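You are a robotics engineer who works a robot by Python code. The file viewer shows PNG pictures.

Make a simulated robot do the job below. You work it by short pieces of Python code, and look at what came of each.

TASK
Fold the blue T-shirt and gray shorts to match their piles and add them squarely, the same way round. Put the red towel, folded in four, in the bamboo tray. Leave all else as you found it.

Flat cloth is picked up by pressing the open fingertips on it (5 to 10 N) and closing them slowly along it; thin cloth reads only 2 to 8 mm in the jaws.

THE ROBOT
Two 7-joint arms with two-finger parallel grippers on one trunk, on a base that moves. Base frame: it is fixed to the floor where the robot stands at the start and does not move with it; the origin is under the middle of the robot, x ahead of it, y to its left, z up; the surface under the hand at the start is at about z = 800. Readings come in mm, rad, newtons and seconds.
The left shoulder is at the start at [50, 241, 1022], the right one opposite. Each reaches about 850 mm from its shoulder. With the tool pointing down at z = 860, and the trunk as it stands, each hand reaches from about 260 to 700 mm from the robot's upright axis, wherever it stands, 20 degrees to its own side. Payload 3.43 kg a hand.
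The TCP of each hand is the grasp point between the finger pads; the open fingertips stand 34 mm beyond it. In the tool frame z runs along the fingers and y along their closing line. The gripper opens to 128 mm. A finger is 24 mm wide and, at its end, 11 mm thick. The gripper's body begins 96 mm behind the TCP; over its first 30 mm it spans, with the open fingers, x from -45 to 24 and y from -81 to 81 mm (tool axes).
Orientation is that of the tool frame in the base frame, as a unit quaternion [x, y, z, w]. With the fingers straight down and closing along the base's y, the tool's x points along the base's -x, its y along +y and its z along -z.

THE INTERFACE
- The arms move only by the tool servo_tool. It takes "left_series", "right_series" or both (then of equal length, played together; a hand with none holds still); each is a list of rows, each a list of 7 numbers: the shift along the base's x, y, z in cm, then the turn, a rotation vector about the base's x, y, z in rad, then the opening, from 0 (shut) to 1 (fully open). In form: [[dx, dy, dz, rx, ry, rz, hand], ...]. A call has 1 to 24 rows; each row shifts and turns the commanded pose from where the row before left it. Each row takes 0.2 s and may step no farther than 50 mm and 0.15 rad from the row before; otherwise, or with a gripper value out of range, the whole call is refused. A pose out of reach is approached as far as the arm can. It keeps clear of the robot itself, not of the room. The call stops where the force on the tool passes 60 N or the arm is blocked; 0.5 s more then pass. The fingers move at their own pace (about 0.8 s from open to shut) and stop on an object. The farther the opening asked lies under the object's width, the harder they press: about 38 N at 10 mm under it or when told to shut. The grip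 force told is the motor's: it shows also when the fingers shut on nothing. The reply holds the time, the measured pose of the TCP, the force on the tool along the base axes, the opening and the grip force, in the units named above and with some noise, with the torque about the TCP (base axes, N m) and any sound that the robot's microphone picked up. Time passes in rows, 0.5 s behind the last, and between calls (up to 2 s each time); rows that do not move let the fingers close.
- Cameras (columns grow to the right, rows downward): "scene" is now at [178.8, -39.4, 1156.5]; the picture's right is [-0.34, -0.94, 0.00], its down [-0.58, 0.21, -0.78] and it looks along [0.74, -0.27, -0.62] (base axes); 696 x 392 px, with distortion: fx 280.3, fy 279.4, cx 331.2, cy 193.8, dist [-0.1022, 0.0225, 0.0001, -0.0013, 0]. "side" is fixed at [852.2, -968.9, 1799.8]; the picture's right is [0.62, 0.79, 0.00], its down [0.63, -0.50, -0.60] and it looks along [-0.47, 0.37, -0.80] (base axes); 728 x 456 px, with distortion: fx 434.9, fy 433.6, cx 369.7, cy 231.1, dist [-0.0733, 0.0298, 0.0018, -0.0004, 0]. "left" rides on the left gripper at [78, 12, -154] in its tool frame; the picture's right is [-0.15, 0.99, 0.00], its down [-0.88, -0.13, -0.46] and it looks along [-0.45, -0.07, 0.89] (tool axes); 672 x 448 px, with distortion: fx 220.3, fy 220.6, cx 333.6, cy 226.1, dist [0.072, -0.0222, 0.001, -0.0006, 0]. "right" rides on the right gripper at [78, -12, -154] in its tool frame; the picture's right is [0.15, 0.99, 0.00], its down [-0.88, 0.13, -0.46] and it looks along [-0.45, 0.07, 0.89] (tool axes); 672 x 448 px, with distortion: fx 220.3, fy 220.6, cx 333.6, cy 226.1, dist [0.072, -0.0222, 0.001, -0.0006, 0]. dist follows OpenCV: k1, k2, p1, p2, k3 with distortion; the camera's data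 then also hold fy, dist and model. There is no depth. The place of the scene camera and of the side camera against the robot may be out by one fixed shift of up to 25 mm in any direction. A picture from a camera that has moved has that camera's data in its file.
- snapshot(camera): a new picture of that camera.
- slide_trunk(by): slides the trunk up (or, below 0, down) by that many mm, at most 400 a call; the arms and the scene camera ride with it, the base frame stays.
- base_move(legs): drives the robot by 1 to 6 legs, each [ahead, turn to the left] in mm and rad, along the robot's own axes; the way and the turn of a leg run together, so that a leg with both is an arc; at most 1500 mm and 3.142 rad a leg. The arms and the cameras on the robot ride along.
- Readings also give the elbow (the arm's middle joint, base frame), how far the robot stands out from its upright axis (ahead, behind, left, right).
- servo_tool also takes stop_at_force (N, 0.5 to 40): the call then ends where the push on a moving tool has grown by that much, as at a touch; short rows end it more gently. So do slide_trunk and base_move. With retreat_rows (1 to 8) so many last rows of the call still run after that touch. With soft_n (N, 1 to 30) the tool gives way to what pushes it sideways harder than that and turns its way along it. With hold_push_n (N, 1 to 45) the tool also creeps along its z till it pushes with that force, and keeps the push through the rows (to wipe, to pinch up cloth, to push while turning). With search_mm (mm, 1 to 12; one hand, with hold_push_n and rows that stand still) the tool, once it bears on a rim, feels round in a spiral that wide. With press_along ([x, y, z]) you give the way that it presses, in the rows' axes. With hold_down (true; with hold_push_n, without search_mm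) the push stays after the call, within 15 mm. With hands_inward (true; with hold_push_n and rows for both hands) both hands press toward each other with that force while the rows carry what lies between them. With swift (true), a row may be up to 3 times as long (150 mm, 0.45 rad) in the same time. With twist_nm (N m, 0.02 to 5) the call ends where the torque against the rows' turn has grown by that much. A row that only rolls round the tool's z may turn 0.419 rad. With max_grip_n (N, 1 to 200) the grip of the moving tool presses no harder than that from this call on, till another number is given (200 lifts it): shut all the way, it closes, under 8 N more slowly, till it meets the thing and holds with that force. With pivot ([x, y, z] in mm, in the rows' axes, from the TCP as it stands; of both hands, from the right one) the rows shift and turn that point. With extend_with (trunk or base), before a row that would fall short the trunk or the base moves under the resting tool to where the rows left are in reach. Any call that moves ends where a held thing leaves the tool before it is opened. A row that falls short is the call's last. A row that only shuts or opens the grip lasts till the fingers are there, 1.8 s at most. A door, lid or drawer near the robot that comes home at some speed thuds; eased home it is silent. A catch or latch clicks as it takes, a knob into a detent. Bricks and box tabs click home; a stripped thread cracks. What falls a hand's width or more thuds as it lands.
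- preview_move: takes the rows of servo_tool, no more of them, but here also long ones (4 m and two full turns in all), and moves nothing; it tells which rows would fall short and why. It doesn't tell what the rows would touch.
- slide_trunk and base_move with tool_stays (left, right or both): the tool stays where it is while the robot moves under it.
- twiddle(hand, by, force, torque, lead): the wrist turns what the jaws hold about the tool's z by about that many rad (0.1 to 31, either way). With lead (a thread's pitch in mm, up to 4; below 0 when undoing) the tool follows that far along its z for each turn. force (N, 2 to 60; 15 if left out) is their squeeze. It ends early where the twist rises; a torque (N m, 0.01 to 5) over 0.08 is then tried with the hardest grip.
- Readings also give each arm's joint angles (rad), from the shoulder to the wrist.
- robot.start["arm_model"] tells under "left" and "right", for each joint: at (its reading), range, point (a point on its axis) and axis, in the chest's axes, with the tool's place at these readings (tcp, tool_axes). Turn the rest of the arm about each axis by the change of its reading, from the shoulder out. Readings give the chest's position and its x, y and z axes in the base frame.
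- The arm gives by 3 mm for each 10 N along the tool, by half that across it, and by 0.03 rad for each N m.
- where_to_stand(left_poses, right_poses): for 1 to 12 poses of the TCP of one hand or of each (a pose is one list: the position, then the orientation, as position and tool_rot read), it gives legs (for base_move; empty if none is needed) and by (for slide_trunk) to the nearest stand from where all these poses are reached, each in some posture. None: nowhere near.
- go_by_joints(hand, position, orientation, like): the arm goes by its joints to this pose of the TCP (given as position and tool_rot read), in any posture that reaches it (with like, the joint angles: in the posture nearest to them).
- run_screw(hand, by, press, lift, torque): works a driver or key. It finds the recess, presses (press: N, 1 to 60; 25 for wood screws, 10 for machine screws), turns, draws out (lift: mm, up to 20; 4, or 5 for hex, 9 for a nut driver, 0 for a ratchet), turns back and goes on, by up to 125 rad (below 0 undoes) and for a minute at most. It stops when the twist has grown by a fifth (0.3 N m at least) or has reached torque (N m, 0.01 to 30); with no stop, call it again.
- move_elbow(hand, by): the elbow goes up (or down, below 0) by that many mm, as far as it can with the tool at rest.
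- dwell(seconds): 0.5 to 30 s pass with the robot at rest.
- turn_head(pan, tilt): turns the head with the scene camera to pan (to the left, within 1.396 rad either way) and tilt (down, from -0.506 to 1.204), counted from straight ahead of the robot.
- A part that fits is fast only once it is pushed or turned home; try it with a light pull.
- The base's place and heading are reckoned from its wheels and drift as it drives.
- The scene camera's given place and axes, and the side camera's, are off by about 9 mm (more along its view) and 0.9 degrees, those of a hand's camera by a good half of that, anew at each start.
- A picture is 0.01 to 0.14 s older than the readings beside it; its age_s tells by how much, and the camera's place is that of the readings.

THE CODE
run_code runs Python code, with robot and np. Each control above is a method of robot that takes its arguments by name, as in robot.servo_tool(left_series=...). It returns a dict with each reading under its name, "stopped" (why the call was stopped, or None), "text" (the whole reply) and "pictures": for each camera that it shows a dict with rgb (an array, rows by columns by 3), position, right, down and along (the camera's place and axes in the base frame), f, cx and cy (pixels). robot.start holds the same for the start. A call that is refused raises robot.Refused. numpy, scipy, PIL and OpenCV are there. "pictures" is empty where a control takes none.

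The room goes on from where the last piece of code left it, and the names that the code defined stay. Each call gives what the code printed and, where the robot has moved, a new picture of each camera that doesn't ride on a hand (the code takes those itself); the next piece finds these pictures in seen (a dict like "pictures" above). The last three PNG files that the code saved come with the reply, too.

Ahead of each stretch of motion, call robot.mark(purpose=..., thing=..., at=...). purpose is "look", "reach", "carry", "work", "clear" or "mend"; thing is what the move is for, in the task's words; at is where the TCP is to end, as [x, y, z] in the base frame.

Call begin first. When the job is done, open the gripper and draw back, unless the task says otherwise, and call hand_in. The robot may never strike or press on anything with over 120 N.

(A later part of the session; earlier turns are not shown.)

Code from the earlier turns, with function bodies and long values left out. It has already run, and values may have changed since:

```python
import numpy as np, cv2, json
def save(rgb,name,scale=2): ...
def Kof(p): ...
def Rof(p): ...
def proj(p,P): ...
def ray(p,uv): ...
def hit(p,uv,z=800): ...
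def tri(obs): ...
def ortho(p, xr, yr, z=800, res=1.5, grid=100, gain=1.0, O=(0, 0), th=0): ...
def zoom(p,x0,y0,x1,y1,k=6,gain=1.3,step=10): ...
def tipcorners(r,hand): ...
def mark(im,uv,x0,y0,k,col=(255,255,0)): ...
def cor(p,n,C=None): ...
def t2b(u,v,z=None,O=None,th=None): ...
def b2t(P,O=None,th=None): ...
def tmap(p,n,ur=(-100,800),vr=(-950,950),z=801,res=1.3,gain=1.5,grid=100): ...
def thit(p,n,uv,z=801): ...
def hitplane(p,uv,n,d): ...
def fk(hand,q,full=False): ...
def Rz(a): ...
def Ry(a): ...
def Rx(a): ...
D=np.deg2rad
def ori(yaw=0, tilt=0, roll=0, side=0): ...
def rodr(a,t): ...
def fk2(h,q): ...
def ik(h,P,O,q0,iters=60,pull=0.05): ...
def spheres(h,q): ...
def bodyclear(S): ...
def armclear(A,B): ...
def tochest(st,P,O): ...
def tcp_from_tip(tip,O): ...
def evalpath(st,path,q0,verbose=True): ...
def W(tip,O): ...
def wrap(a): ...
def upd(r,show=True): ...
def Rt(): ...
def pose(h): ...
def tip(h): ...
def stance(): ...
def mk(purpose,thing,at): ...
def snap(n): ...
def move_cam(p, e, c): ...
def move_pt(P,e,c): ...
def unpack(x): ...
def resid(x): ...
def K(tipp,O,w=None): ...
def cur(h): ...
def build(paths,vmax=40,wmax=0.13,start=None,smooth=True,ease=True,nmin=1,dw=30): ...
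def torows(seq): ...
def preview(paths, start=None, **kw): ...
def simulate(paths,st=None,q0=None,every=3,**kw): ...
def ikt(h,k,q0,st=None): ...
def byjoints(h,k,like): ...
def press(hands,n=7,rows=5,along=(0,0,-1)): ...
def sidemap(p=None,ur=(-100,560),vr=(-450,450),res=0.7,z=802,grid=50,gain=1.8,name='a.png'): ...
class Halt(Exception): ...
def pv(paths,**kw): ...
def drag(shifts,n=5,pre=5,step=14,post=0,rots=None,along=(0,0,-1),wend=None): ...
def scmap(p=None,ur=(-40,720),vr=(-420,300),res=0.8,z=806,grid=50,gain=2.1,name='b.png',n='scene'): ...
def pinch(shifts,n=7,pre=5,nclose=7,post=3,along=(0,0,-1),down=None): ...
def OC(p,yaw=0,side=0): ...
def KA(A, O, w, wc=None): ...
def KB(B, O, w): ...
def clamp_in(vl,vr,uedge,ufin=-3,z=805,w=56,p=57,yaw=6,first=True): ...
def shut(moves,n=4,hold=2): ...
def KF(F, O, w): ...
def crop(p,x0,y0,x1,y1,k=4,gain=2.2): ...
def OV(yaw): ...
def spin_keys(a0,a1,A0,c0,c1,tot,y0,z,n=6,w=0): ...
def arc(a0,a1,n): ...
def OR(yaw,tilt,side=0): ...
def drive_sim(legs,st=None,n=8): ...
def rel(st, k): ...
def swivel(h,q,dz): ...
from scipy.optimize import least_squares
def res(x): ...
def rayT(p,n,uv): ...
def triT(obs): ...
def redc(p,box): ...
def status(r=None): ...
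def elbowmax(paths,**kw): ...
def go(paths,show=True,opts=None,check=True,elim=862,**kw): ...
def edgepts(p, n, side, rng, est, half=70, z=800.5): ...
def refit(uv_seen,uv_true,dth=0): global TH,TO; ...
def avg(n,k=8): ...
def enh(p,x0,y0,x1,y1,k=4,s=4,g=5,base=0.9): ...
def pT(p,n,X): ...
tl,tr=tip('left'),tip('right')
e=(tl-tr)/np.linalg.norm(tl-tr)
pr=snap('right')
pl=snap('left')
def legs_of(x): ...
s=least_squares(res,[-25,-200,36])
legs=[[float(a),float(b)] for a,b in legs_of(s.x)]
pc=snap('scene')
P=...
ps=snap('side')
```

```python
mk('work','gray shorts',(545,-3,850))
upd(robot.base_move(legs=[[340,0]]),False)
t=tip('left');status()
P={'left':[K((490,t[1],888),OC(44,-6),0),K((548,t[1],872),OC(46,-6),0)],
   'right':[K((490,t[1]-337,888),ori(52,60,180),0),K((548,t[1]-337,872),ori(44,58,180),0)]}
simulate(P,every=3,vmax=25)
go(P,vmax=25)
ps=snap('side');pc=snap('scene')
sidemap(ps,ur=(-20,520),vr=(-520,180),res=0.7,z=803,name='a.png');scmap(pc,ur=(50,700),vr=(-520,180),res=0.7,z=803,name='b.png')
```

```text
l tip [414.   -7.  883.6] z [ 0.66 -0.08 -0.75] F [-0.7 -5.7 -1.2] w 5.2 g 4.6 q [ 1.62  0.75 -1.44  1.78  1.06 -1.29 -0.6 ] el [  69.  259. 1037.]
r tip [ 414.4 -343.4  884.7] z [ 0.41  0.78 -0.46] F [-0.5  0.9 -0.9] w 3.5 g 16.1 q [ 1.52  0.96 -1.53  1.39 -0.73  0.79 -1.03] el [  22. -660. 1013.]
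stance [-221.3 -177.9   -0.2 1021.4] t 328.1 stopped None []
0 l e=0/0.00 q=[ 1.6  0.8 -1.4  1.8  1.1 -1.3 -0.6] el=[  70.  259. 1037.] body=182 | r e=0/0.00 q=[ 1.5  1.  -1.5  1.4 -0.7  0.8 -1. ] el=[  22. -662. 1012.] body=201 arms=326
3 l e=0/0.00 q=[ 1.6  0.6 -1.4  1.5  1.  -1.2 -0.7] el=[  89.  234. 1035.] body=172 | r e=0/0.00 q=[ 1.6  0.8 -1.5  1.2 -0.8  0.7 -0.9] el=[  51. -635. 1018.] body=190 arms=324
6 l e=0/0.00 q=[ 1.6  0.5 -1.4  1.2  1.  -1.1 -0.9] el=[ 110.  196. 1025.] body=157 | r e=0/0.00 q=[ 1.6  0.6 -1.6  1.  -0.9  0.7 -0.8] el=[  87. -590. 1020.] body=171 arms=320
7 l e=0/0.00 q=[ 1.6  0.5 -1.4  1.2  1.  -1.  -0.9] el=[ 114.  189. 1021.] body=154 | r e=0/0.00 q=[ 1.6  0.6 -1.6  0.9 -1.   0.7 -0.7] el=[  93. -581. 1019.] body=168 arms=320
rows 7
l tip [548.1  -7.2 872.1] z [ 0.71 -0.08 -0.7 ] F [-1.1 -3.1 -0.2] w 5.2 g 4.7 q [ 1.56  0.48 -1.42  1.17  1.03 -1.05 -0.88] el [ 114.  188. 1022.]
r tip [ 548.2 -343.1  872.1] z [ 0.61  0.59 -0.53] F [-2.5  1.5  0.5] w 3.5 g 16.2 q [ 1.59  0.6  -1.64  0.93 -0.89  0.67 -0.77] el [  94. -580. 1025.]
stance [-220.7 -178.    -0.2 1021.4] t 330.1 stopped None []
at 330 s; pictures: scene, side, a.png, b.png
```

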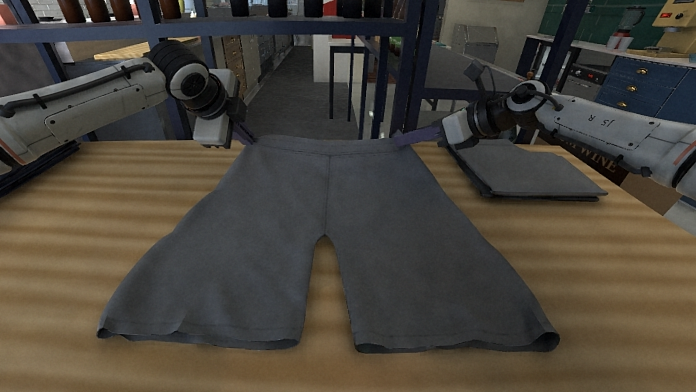

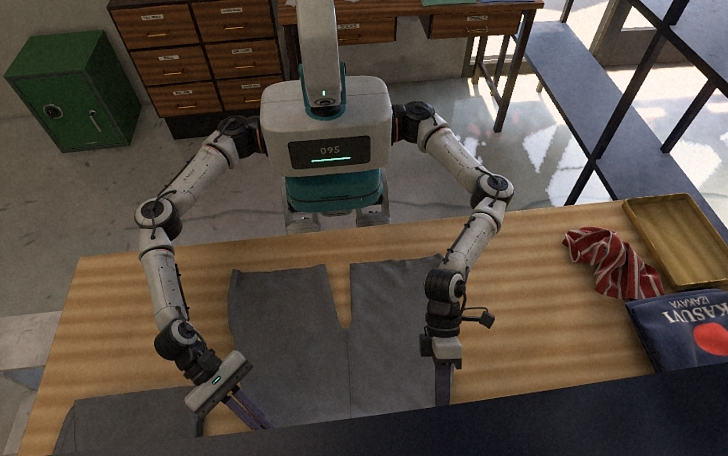

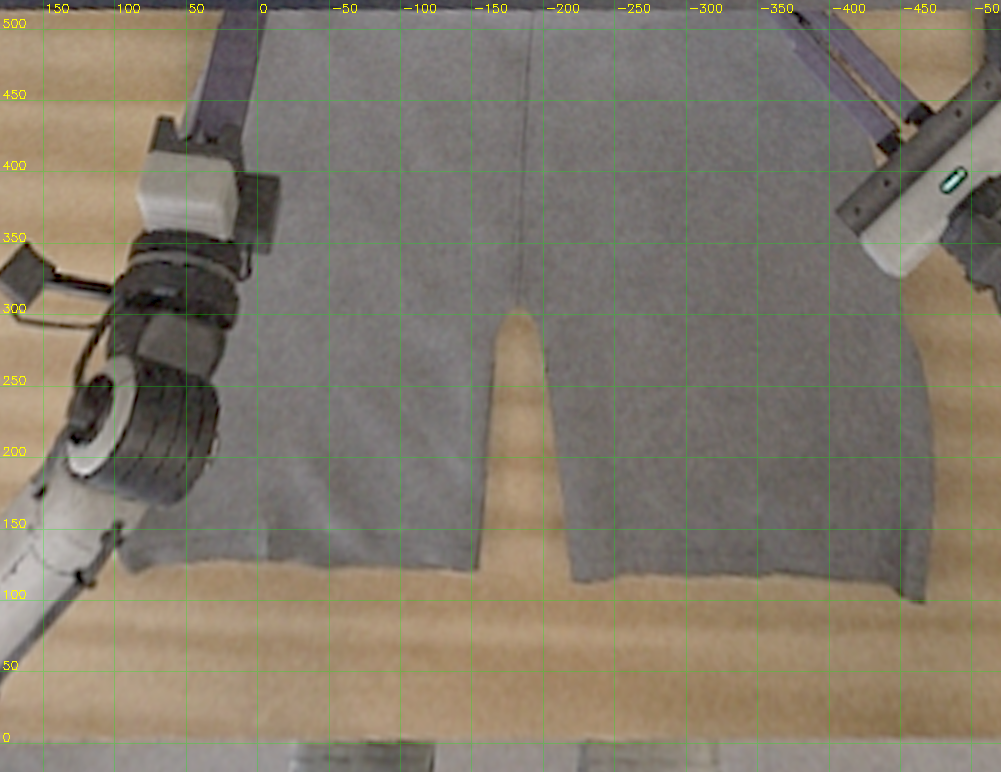

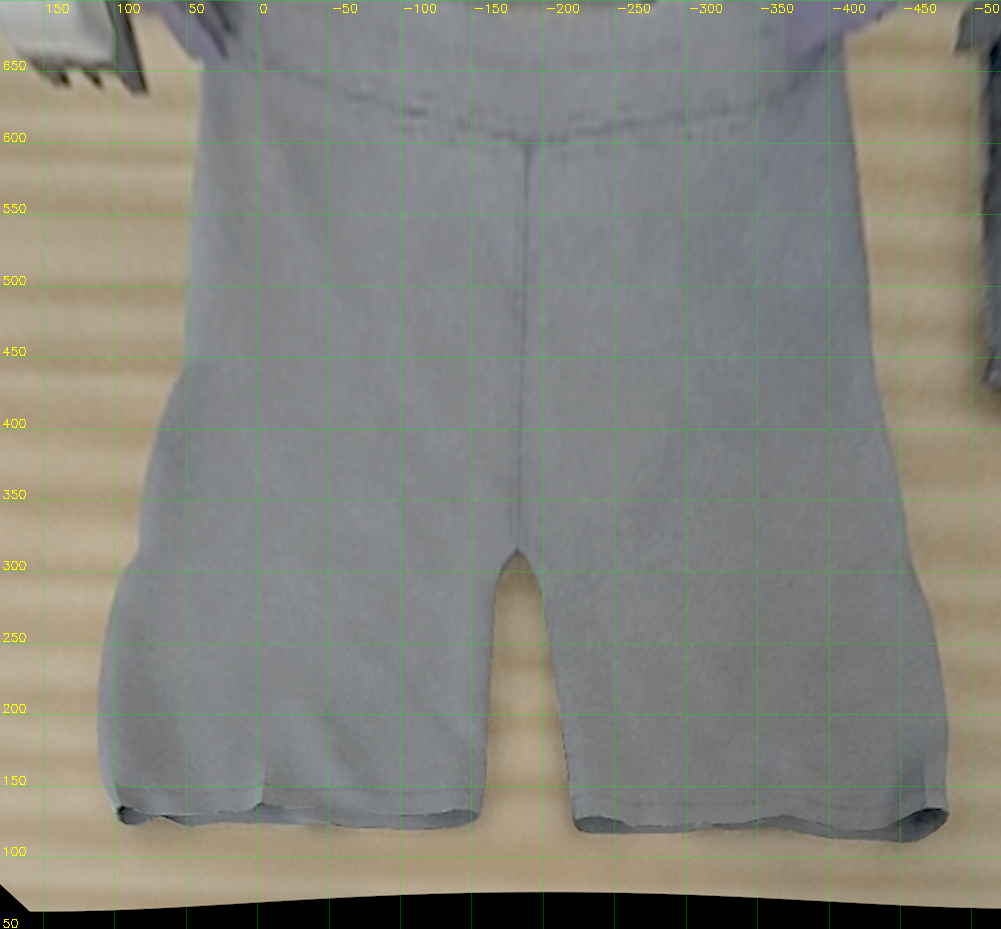

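```python
mk('clear','gray shorts',(520,-390,870))
P={'left':[K((564,-6,835),OC(48,-4),0),K((566,-6,826),OC(48,-4),0)],
   'right':[K((566,-344,830),ori(42,56,180),0),K((569,-344,816),ori(42,55,180),0)]}
go(P,vmax=22,show=False)
Or=pose('right')[1];t=tip('right')
P={'right':[K(t+[4,-2,1],Or,34),K(t+[4,-2,1]-62*Or[:,2]+[0,0,10],Or,40),K((400,-290,900),OC(18,0,22),42),K((200,-20,895),OC(0,0,26),42),K((138,62,850),OC(0,0,28),42)]}
simulate(P,every=3,dw=20);pv(P,dw=20)
```

```text
0 l e=0/0.00 q=[ 1.5  0.4 -1.5  1.1  0.9 -0.9 -0.8] el=[ 119.  177. 1001.] body=149 | r e=0/0.00 q=[ 1.5  0.5 -1.6  0.8 -0.9  0.7 -0.8] el=[ 109. -550. 1001.] body=155 arms=311
3 l e=0/0.00 q=[ 1.5  0.4 -1.5  1.1  0.9 -0.9 -0.8] el=[ 119.  177. 1001.] body=149 | r e=0/0.00 q=[ 1.5  0.6 -1.6  0.8 -1.   0.7 -0.8] el=[ 100. -569. 1008.] body=163 arms=328
6 l e=0/0.00 q=[ 1.5  0.4 -1.5  1.1  0.9 -0.9 -0.8] el=[ 119.  177. 1001.] body=149 | r e=0/0.00 q=[ 1.7  0.7 -1.6  1.1 -1.1  0.8 -0.7] el=[  72. -611. 1041.] body=180 arms=323
9 l e=0/0.00 q=[ 1.5  0.4 -1.5  1.1  0.9 -0.9 -0.8] el=[ 119.  177. 1001.] body=149 | r e=0/0.00 q=[ 1.8  0.7 -1.6  1.2 -1.2  1.1 -0.8] el=[  77. -600. 1066.] body=174 arms=287
12 l e=0/0.00 q=[ 1.5  0.4 -1.5  1.1  0.9 -0.9 -0.8] el=[ 119.  177. 1001.] body=149 | r e=0/0.00 q=[ 1.8  0.6 -1.6  1.3 -1.3  1.2 -0.9] el=[  89. -574. 1091.] body=162 arms=235
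15 l e=0/0.00 q=[ 1.5  0.4 -1.5  1.1  0.9 -0.9 -0.8] el=[ 119.  177. 1001.] body=149 | r e=0/0.00 q=[ 1.9  0.5 -1.6  1.5 -1.3  1.3 -0.6] el=[ 101. -547. 1100.] body=151 arms=170
18 l e=0/0.00 q=[ 1.5  0.4 -1.5  1.1  0.9 -0.9 -0.8] el=[ 119.  177. 1001.] body=149 | r e=0/0.00 q=[ 1.9  0.3 -1.6  1.5 -1.2  1.2 -0.4] el=[ 118. -490. 1108.] body=127 arms=115
21 l e=0/0.00 q=[ 1.5  0.4 -1.5  1.1  0.9 -0.9 -0.8] el=[ 119.  177. 1001.] body=149 | r e=0/0.00 q=[ 1.9  0.1 -1.6  1.5 -1.2  1.2 -0.2] el=[ 126. -419. 1110.] body=96 arms=65
24 l e=0/0.00 q=[ 1.5  0.4 -1.5  1.1  0.9 -0.9 -0.8] el=[ 119.  177. 1001.] body=149 | r e=0/0.00 q=[ 1.8 -0.1 -1.6  1.5 -1.3  1.   0. ] el=[ 125. -365. 1096.] body=74 arms=39
24 every row is in reach
at 332 s; pictures: scene, side
```

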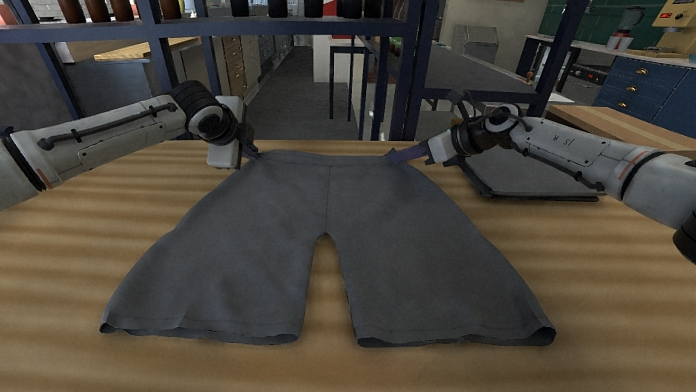

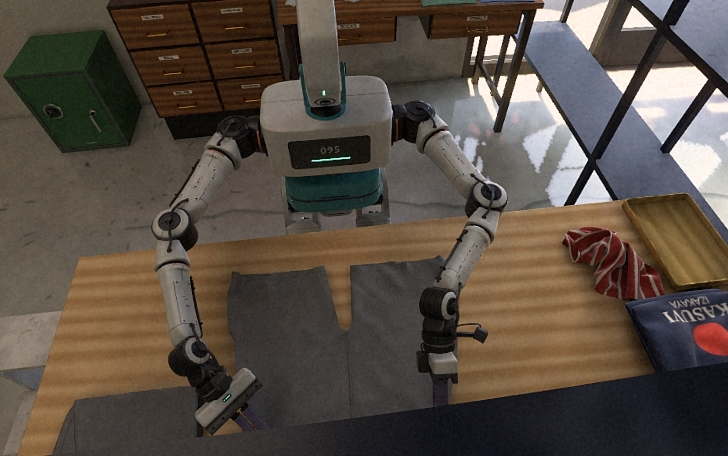

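```python
import inspect
status()
print(P)
```

```text
l tip [566.  -7. 826.] z [ 0.74 -0.05 -0.67] F [-1.  -5.6 -1.6] w 5.2 g 4.3 q [ 1.49  0.44 -1.48  1.11  0.92 -0.93 -0.79] el [ 118.  177. 1001.]
r tip [ 569.1 -343.4  817.9] z [ 0.62  0.55 -0.57] F [-1.6  2.9  3.7] w 3.1 g 38.7 q [ 1.5   0.49 -1.63  0.75 -0.9   0.66 -0.82] el [ 110. -548. 1001.]
stance [-220.7 -178.    -0.2 1021.4] t 331.9 stopped None []
{'right': [(array([ 573.0921429 , -345.41269559,  818.91077009]), array([[ 0.42308865,  0.6639408 ,  0.61658625],
       [ 0.37797367, -0.74778217,  0.54585505],
       [ 0.82348764,  0.00210829, -0.56733029]]), 34), (array([ 534.86379526, -379.2557086 ,  864.08524816]), array([[ 0.42308865,  0.6639408 ,  0.61658625],
       [ 0.37797367, -0.74778217,  0.54585505],
       [ 0.82348764,  0.00210829, -0.56733029]]), 40), (array([ 400., -290.,  900.]), array([[-0.1157598 ,  0.95105652,  0.28651557],
       [ 0.92718385,  0.        ,  0.37460659],
       [ 0.35627204,  0.30901699, -0.88180425]]), 42), (array([200., -20., 895.]), array([[-0.        ,  1.        ,  0.        ],
       [ 0.89879405,  0.        ,  0.43837115],
       [ 0.43837115,  0.        , -0.89879405]]), 42), (array([138.,  62., 850.]), array([[-0.        ,  1.        ,  0.        ],
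       [ 0.88294759,  0.        ,  0.46947156],
       [ 0.46947156,  0.        , -0.88294759]]), 42)]}
at 332 s; pictures: none, as the robot has not moved
```

```python
ps=avg('scene');pd=avg('side')
scmap(ps,ur=(40,720),vr=(-860,200),res=0.9,name='b.png');sidemap(pd,ur=(-40,720),vr=(-900,250),res=0.9,name='a.png')
save(np.clip(ps['rgb']*1.8,0,255),'c.png',2)
```

```text
at 332 s; pictures: b.png, a.png, c.png
```

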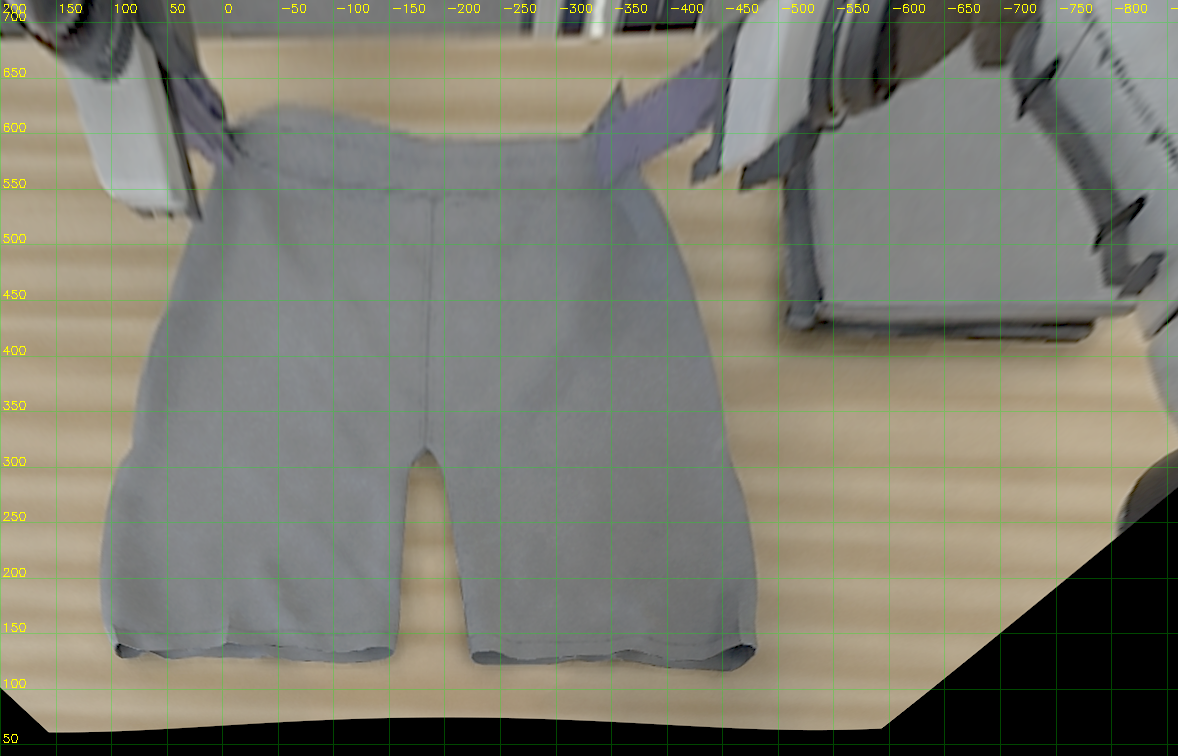

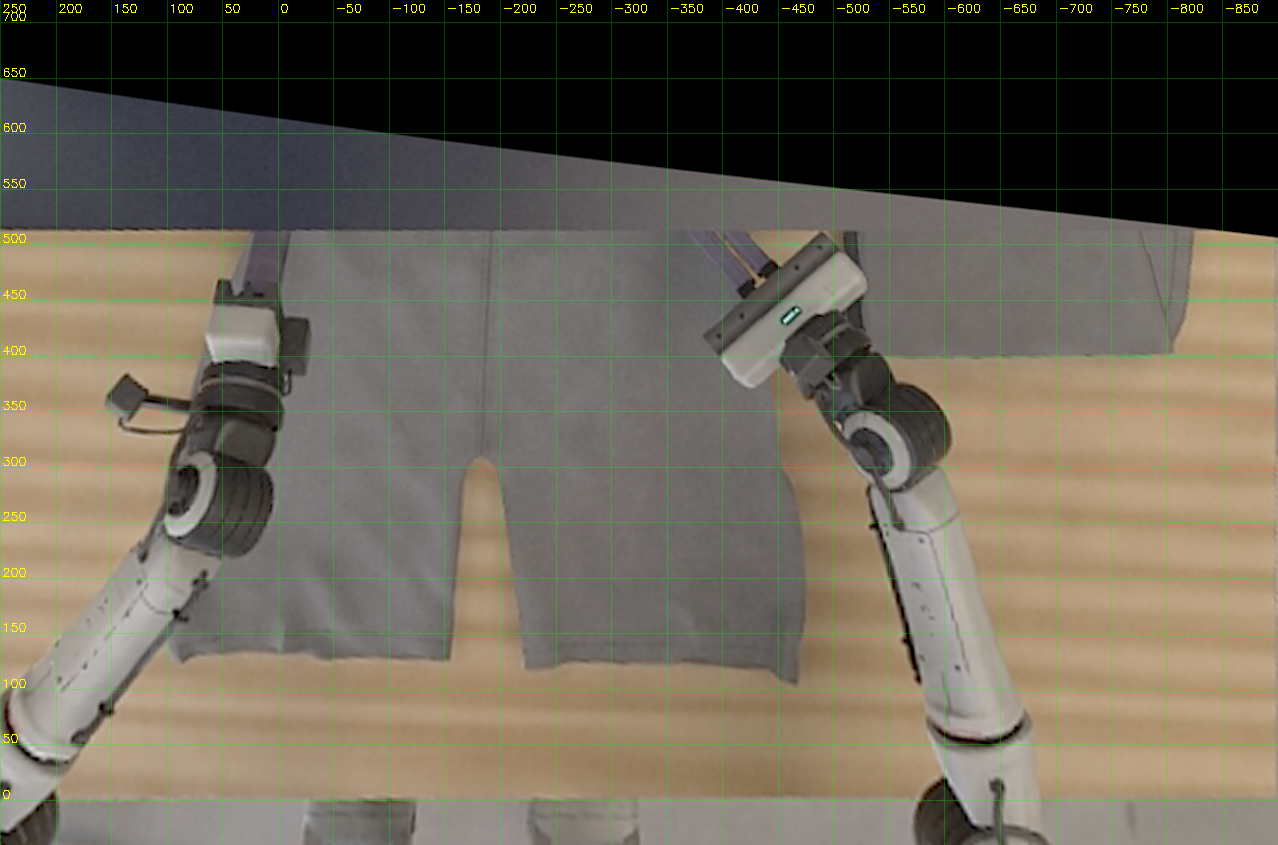

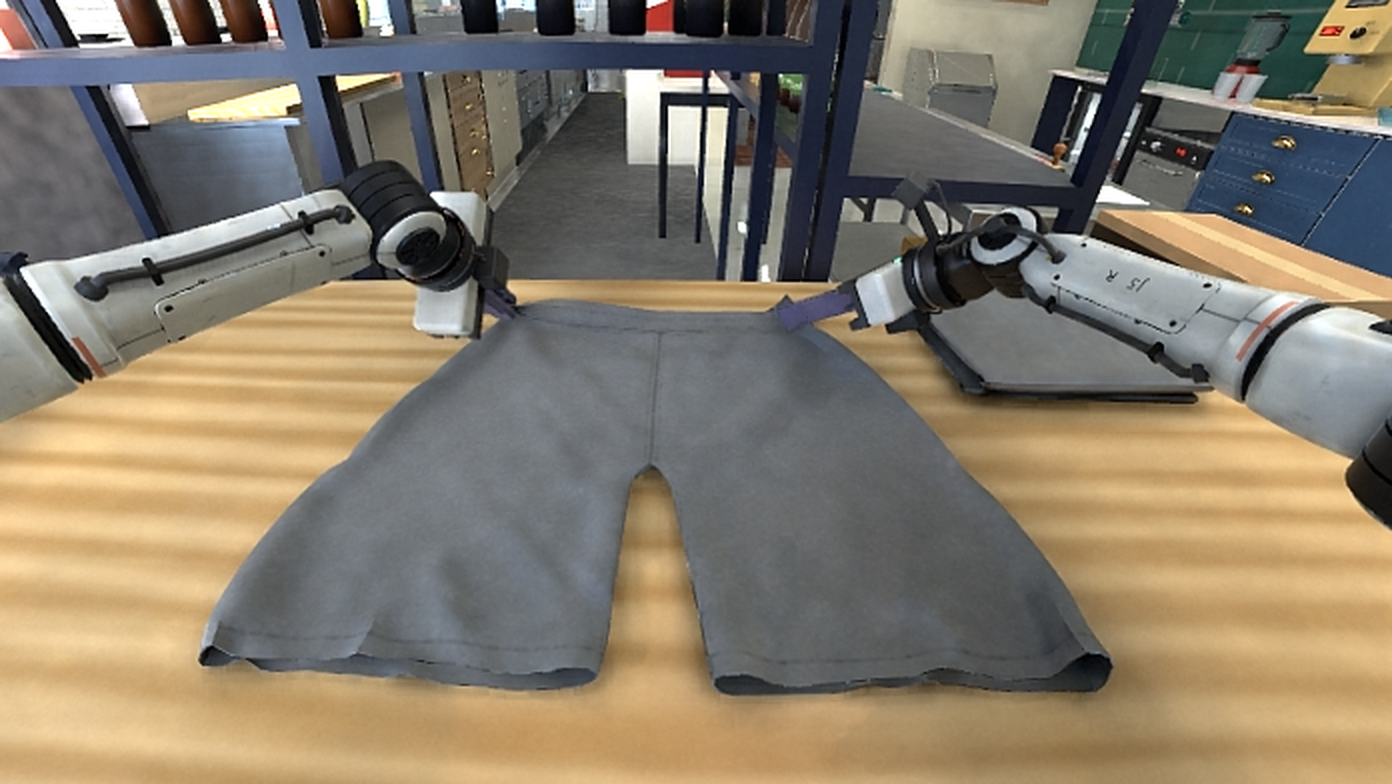

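```python
P['right'][-1]=K((138,66,848),OC(0,0,28),44)
Pp={'right':P['right']+[K((138,88,808),OC(0,0,28),44)]}
q=simulate(Pp,dw=20,every=3);pv(Pp,dw=20)
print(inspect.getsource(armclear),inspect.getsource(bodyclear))
for h in('left','right'): print([j['range'] for j in robot.start['arm_model'][h]['joints']] if 'joints' in robot.start['arm_model'][h] else robot.start['arm_model'][h])
```

```text
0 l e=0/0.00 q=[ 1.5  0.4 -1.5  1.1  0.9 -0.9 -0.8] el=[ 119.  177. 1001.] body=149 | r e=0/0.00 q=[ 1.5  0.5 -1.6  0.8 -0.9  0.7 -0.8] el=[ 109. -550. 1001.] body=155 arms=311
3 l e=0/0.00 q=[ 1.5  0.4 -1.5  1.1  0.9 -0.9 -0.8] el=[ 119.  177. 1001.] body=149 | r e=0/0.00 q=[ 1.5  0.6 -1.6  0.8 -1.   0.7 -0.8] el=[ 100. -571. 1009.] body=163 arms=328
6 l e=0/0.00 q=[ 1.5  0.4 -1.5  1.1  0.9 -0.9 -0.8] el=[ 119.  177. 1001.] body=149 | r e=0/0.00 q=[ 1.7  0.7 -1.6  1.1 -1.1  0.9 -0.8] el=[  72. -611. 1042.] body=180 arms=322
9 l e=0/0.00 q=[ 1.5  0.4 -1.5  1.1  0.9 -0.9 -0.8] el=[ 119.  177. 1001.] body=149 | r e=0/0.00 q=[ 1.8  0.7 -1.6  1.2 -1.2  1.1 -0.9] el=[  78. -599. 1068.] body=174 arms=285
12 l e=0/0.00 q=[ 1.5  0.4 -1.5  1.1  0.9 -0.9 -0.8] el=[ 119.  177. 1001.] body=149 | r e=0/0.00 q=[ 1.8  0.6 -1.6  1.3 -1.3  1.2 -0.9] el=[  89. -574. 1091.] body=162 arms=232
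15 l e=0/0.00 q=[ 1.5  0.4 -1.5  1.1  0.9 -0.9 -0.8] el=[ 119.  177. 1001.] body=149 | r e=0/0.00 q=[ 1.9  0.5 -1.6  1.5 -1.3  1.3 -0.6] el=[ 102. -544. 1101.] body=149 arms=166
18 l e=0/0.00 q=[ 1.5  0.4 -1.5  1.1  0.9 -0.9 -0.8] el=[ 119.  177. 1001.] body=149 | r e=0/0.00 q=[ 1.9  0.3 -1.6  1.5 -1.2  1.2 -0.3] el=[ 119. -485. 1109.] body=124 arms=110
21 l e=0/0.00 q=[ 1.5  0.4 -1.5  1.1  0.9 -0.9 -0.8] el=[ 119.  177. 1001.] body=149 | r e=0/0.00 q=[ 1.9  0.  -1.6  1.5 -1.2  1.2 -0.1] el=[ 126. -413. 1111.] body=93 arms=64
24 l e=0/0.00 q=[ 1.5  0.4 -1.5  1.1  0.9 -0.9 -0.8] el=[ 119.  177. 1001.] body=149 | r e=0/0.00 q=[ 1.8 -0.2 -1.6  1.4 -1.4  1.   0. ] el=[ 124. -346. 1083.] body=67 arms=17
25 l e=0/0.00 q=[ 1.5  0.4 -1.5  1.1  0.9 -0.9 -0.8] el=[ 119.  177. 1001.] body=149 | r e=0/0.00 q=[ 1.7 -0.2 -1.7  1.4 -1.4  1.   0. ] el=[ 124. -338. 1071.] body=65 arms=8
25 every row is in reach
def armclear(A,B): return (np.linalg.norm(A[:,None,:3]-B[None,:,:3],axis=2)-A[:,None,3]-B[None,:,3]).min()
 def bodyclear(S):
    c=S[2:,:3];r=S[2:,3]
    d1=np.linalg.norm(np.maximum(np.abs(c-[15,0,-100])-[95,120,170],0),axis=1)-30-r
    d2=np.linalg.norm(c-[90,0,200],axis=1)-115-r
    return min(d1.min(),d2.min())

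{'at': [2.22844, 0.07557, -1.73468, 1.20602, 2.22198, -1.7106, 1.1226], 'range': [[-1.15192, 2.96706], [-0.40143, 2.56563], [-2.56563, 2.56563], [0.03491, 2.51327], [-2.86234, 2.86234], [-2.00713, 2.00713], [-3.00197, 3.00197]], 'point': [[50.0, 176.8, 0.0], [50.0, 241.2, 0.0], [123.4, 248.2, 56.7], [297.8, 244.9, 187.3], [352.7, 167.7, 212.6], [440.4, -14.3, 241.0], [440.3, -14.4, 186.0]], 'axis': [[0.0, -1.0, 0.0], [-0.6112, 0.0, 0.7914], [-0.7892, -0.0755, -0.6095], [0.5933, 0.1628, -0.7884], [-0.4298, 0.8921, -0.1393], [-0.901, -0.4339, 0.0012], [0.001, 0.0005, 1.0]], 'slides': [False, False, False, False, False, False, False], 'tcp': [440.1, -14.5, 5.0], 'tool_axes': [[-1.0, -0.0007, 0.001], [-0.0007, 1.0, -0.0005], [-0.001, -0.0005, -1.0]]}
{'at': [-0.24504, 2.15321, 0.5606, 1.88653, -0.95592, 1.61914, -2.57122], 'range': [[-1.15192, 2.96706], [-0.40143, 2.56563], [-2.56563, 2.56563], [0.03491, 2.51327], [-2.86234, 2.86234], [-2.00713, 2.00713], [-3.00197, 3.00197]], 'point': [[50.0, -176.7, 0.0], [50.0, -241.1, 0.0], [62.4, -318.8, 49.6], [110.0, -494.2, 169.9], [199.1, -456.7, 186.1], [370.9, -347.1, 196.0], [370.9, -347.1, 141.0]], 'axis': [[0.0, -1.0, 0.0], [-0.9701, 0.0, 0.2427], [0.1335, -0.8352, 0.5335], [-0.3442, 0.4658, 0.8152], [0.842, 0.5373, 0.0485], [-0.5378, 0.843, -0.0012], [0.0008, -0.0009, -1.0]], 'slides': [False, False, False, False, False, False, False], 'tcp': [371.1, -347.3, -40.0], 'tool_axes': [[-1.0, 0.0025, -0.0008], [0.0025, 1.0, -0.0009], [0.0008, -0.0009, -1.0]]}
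at 332 s; pictures: scene, side
```

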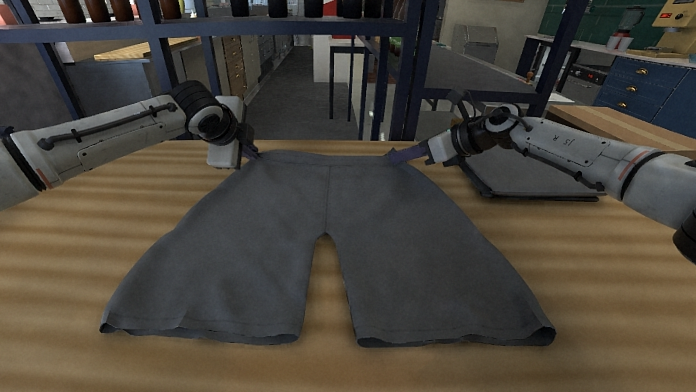

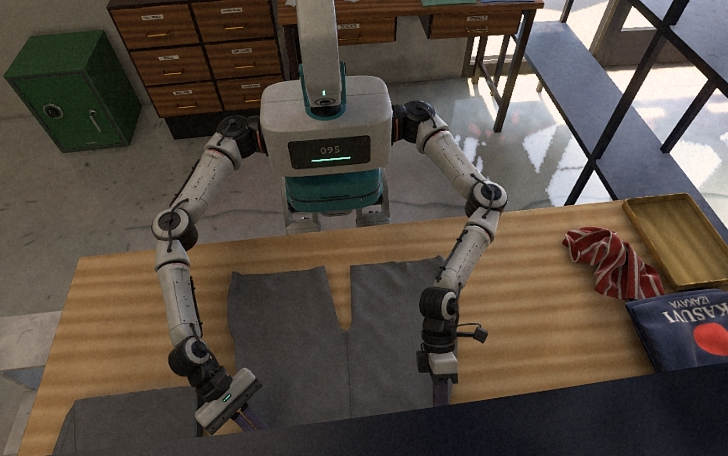

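```python
def OL(lean,roll,p=0): return Ry(-D(p))@Rx(D(lean))@ori(-90,0,roll)
P['right'][-2]=K((200,-20,895),OC(0,0,30),42)
P['right'][-1]=K((139,66,846),OC(0,0,33),44)
Pp={'right':P['right']+[K((139,90,809),OC(0,0,33),44)]}
q=simulate(Pp,dw=20,every=30)
v0=-184;rh=264;rw=180
A={'right':[K((140,v0+0.6*rh,803+0.5*rh),OL(35,35),0),K((140,v0+0.25*rh,803+0.85*rh),OL(35,70),0),K((138,v0-0.02*rh,803+0.98*rh),OL(30,95),0)],
   'left':[K((566,v0+0.6*rw,803+0.52*rw),ori(-9,52,120),0),K((566,v0+0.25*rw,803+0.85*rw),ori(-13,55,150),0),K((566,v0-0.02*rw,803+0.97*rw),ori(-17,57,170),0)]}
st0={'right':K((139,90,808),OC(0,0,33),0),'left':cur('left')}
q1=simulate(A,start=st0,q0=q,every=2)
s1=(-221,-178,-20,1021)
B={'right':[K((134,v0-0.3*rh,803+0.85*rh),OL(22,120),0),K((130,v0-0.6*rh,803+0.62*rh),OL(12,145),0),K((128,v0-0.88*rh,803+0.28*rh),OL(2,168),0),K((126,v0-0.97*rh,822),OL(-4,180),0)],
   'left':[K((566,v0-0.3*rw,803+0.85*rw),ori(-20,57,188),0),K((566,v0-0.6*rw,803+0.64*rw),ori(-22,57,208),0),K((566,v0-0.86*rw,803+0.33*rw),ori(-24,57,228),0),K((566,v0-0.96*rw,826),ori(-25,57,240),0)]}
q1b={h:ikt(h,A[h][-1],q1[h],s1)[0] for h in A}
q2=simulate(B,st=s1,start={h:A[h][-1] for h in A},q0=q1b,every=2)
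```

```text
0 l e=0/0.00 q=[ 1.5  0.4 -1.5  1.1  0.9 -0.9 -0.8] el=[ 119.  177. 1001.] body=149 | r e=0/0.00 q=[ 1.5  0.5 -1.6  0.8 -0.9  0.7 -0.8] el=[ 109. -550. 1001.] body=155 arms=311
25 l e=0/0.00 q=[ 1.5  0.4 -1.5  1.1  0.9 -0.9 -0.8] el=[ 119.  177. 1001.] body=149 | r e=0/0.00 q=[ 1.7 -0.1 -1.7  1.5 -1.4  0.9  0. ] el=[ 130. -356. 1062.] body=74 arms=18
0 l e=0/0.00 q=[ 1.5  0.4 -1.5  1.1  0.9 -0.9 -0.8] el=[118. 178. 999.] body=150 | r e=0/0.00 q=[ 1.7 -0.1 -1.7  1.5 -1.5  0.9  0. ] el=[ 130. -357. 1059.] body=74 arms=18
2 l e=0/0.00 q=[ 1.5  0.4 -1.5  1.1  0.9 -0.9 -0.9] el=[ 121.  171. 1010.] body=147 | r e=0/0.00 q=[ 1.8 -0.  -1.6  1.6 -1.4  1.   0.2] el=[ 133. -399. 1080.] body=91 arms=42
4 l e=0/0.00 q=[ 1.6  0.4 -1.5  1.1  0.9 -1.  -1.2] el=[ 126.  159. 1024.] body=142 | r e=0/0.00 q=[ 1.8  0.2 -1.5  1.7 -1.3  1.   0.5] el=[ 127. -449. 1103.] body=110 arms=71
6 l e=0/0.00 q=[ 1.6  0.3 -1.5  1.1  1.  -1.  -1.4] el=[ 129.  146. 1038.] body=137 | r e=0/0.00 q=[ 1.9  0.3 -1.4  1.8 -1.2  1.1  0.7] el=[ 113. -491. 1122.] body=116 arms=93
8 l e=0/0.00 q=[ 1.7  0.3 -1.5  1.1  1.  -1.  -1.6] el=[ 132.  131. 1052.] body=130 | r e=0/0.00 q=[ 2.   0.4 -1.4  1.8 -1.1  1.2  0.9] el=[  97. -522. 1139.] body=99 arms=107
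10 l e=0/0.00 q=[ 1.7  0.2 -1.5  1.   1.  -0.9 -1.9] el=[ 134.  114. 1064.] body=123 | r e=0/0.00 q=[ 2.   0.5 -1.4  1.8 -1.   1.3  1.1] el=[  79. -550. 1151.] body=95 arms=119
12 l e=0/0.00 q=[ 1.7  0.2 -1.5  1.   1.1 -0.9 -2.1] el=[ 135.   98. 1072.] body=116 | r e=0/0.00 q=[ 2.1  0.6 -1.4  1.8 -0.9  1.4  1.3] el=[  60. -569. 1165.] body=101 arms=132
14 l e=0/0.00 q=[ 1.7  0.1 -1.5  1.   1.1 -0.9 -2.3] el=[ 135.   84. 1076.] body=110 | r e=0/0.00 q=[ 2.2  0.6 -1.4  1.7 -0.8  1.5  1.4] el=[  46. -582. 1172.] body=112 arms=143
0 l e=0/0.00 q=[ 1.8  0.7 -1.5  1.5  0.9 -1.1 -2. ] el=[ 199.  132. 1066.] body=180 | r e=0/0.00 q=[ 2.1  0.2 -1.4  1.4 -0.8  1.5  1.1] el=[ -29. -550. 1189.] body=105 arms=162
2 l e=0/0.00 q=[ 1.8  0.7 -1.5  1.5  0.9 -1.1 -2.1] el=[ 203.  120. 1066.] body=176 | r e=0/0.00 q=[ 2.2  0.3 -1.5  1.5 -0.8  1.5  1.3] el=[ -41. -564. 1193.] body=112 arms=172
4 l e=0/0.00 q=[ 1.7  0.6 -1.6  1.4  0.9 -1.  -2.3] el=[ 207.  102. 1067.] body=170 | r e=0/0.00 q=[ 2.2  0.3 -1.5  1.5 -0.8  1.5  1.4] el=[ -54. -581. 1195.] body=121 arms=168
6 l e=0/0.00 q=[ 1.7  0.6 -1.6  1.4  0.9 -1.  -2.4] el=[ 212.   82. 1067.] body=163 | r e=0/0.00 q=[ 2.2  0.4 -1.6  1.6 -0.8  1.5  1.6] el=[ -69. -597. 1196.] body=129 arms=164
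8 l e=0/0.00 q=[ 1.7  0.5 -1.7  1.3  0.9 -0.9 -2.6] el=[ 215.   59. 1067.] body=154 | r e=0/0.00 q=[ 2.2  0.4 -1.7  1.7 -0.8  1.5  1.8] el=[ -79. -611. 1193.] body=137 arms=159
10 l e=0/0.00 q=[ 1.7  0.4 -1.8  1.2  0.9 -0.8 -2.7] el=[ 216.   34. 1064.] body=145 | r e=0/0.00 q=[ 2.2  0.5 -1.8  1.8 -0.9  1.5  2. ] el=[ -89. -626. 1184.] body=145 arms=160
12 l e=0/0.00 q=[ 1.7  0.3 -1.9  1.2  0.9 -0.7 -2.8] el=[ 216.    8. 1058.] body=136 | r e=0/0.00 q=[ 2.2  0.5 -1.9  1.8 -1.1  1.4  2.2] el=[ -87. -634. 1172.] body=149 arms=162
14 l e=0/0.00 q=[ 1.7  0.3 -2.   1.1  0.9 -0.7 -2.9] el=[ 214.  -12. 1055.] body=128 | r e=0/0.00 q=[ 2.1  0.5 -2.   1.9 -1.2  1.4  2.5] el=[ -76. -633. 1160.] body=148 arms=162
at 332 s; pictures: none, as the robot has not moved
```

```python
mk('reach','gray shorts: left hem corner',(139,71,836))
go(P,dw=20)
pr=avg('right',4);ps=avg('scene',4)
save(np.clip(pr['rgb']*1.5,0,255),'c.png',2)
scmap(ps,ur=(40,720),vr=(-560,200),res=0.9,name='b.png')
save(tmap(pr,'right',(40,300),(-80,200),z=806,res=0.3,gain=1.6,grid=20),'a.png',1)
```

```text
rows 24
l tip [566.1  -6.2 825.7] z [ 0.74 -0.05 -0.67] F [-1.1 -2.9 -1.8] w 5.2 g 4.1 q [ 1.5   0.44 -1.48  1.11  0.92 -0.93 -0.78] el [ 118.  177. 1002.]
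r tip [139.   64.1 843.5] z [ 0.    0.54 -0.84] F [-0.9  0.4  1.6] w 43.0 g 0.1 q [ 1.99 -0.09 -1.83  1.56 -1.11  0.73 -0.05] el [ 111. -372. 1142.]
stance [-220.7 -178.    -0.2 1022.1] t 337.1 stopped None []
at 337 s; pictures: scene, side, c.png, b.png, a.png
```

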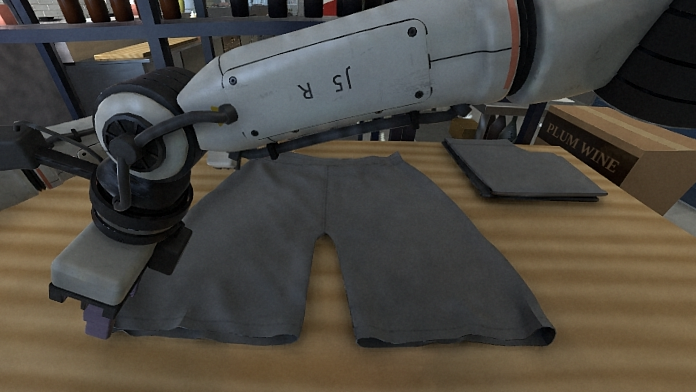

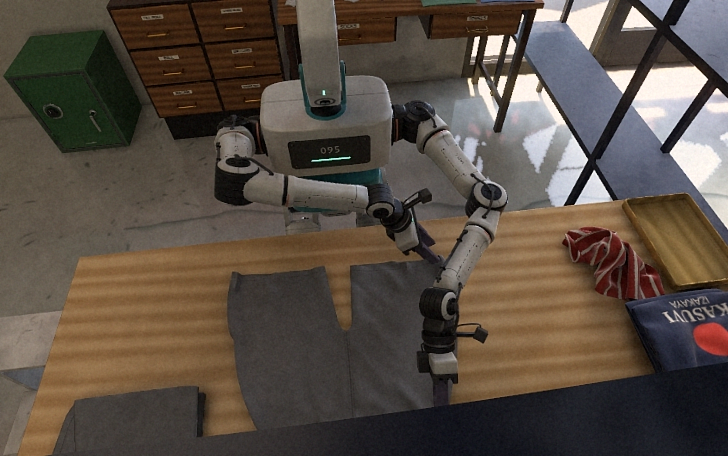

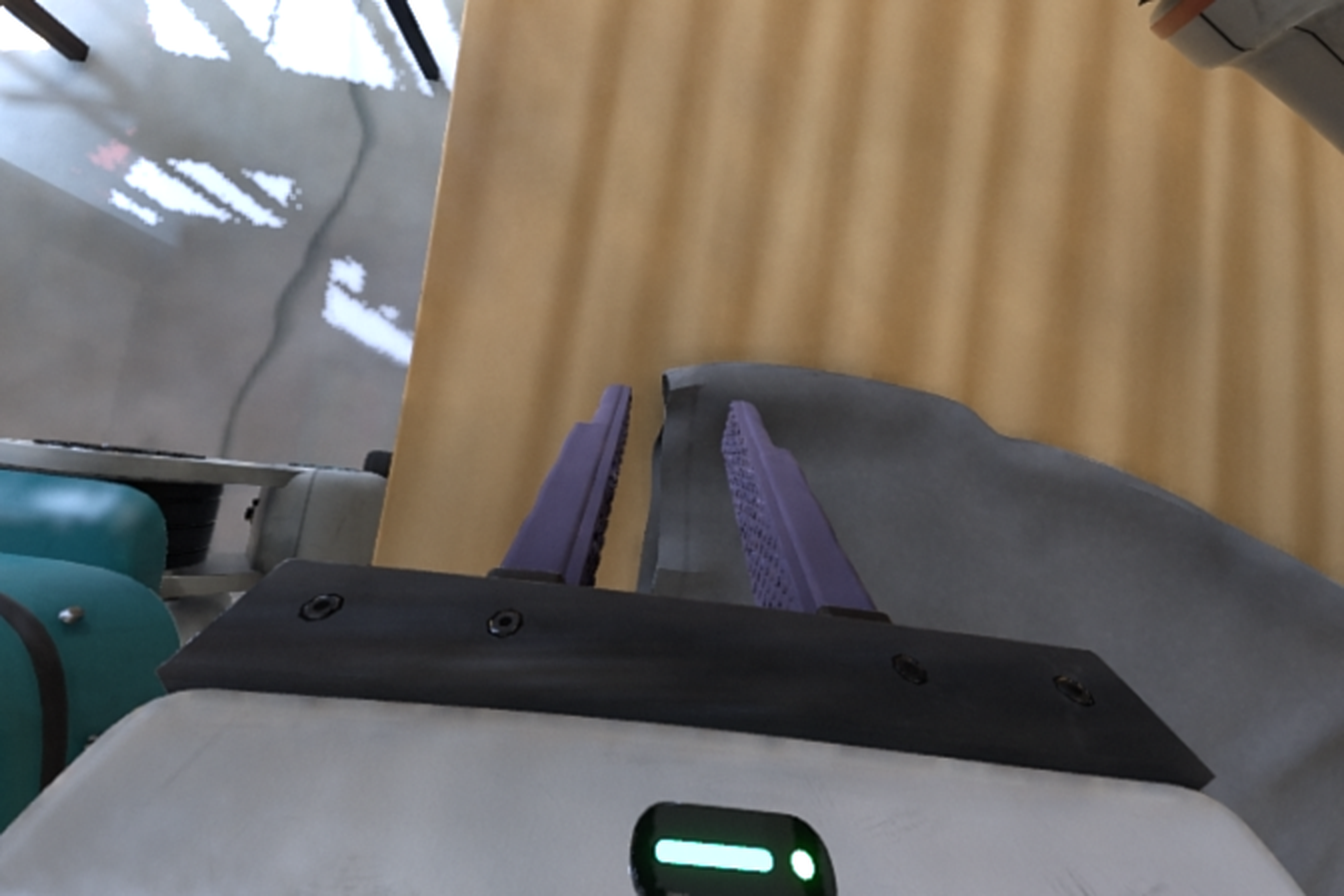

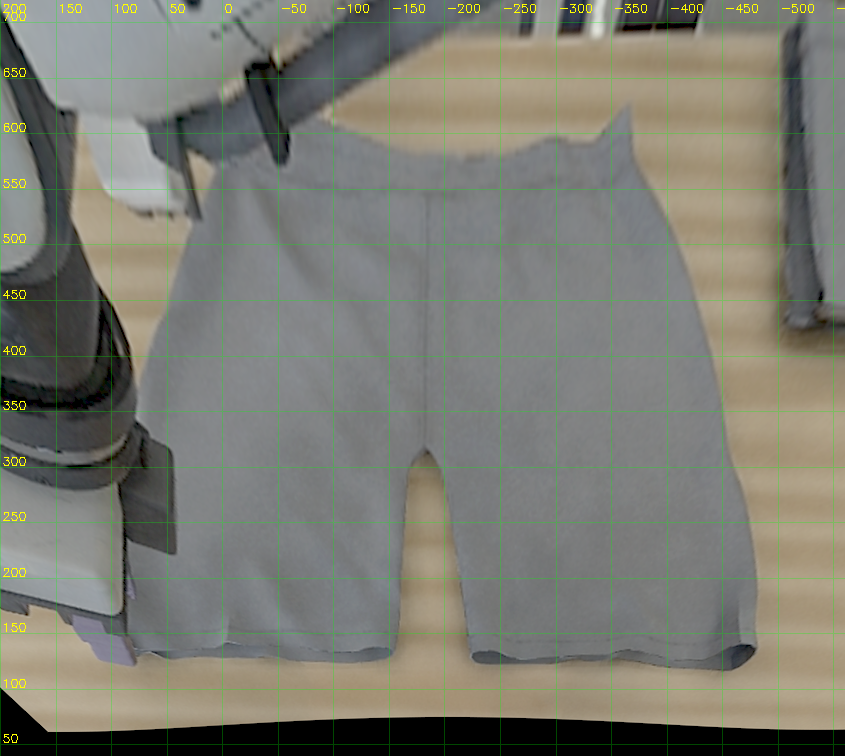

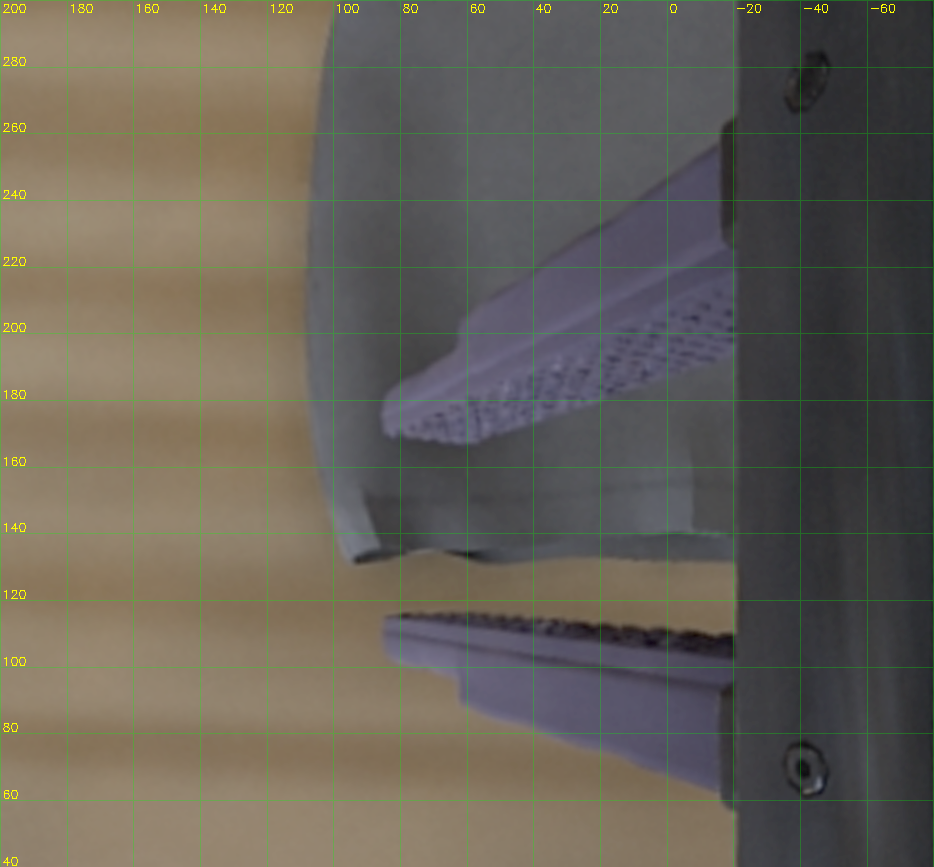

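```python
save(crop(ps,360,130,470,200,8,2.0),'b.png',1)
mk('reach','gray shorts: left hem corner',(152,69,838))
go({'right':[K((139,87,811),OC(3,0,33),44)]},vmax=25)
pinch({'right':(14,0)},n=7,pre=4)
pr=avg('right',4);save(crop(pr,220,120,460,330,5,1.6),'c.png',1)
pl=avg('left',4);save(np.clip(pl['rgb']*1.5,0,255),'a.png',2)
```

```text
rows 3
l tip [566.1  -6.1 825.8] z [ 0.74 -0.05 -0.67] F [-1.4 -2.7 -1.5] w 5.2 g 4.3 q [ 1.5   0.44 -1.48  1.11  0.93 -0.93 -0.78] el [ 118.  177. 1002.]
r tip [139.9  87.2 811.1] z [ 0.04  0.54 -0.84] F [-0.8 -0.   1. ] w 42.7 g 0.0 q [ 1.97 -0.18 -1.9   1.53 -1.2   0.64  0.01] el [ 108. -344. 1134.]
stance [-220.7 -178.    -0.2 1022.1] t 338.1 stopped None []
l tip [565.8  -6.2 826.1] z [ 0.74 -0.05 -0.67] F [-1.5 -3.2 -1.3] w 5.2 g 5.0 q [ 1.5   0.44 -1.48  1.11  0.93 -0.93 -0.78] el [ 118.  177. 1002.]
r tip [153.1  88.2 808.5] z [ 0.04  0.55 -0.83] F [-3.3 -0.3  6.7] w 3.5 g 37.3 q [ 1.94 -0.18 -1.9   1.48 -1.19  0.65 -0.04] el [ 113. -346. 1124.]
stance [-220.7 -178.    -0.2 1022.1] t 341.3 stopped None []
at 341 s; pictures: scene, side, b.png, c.png, a.png
```

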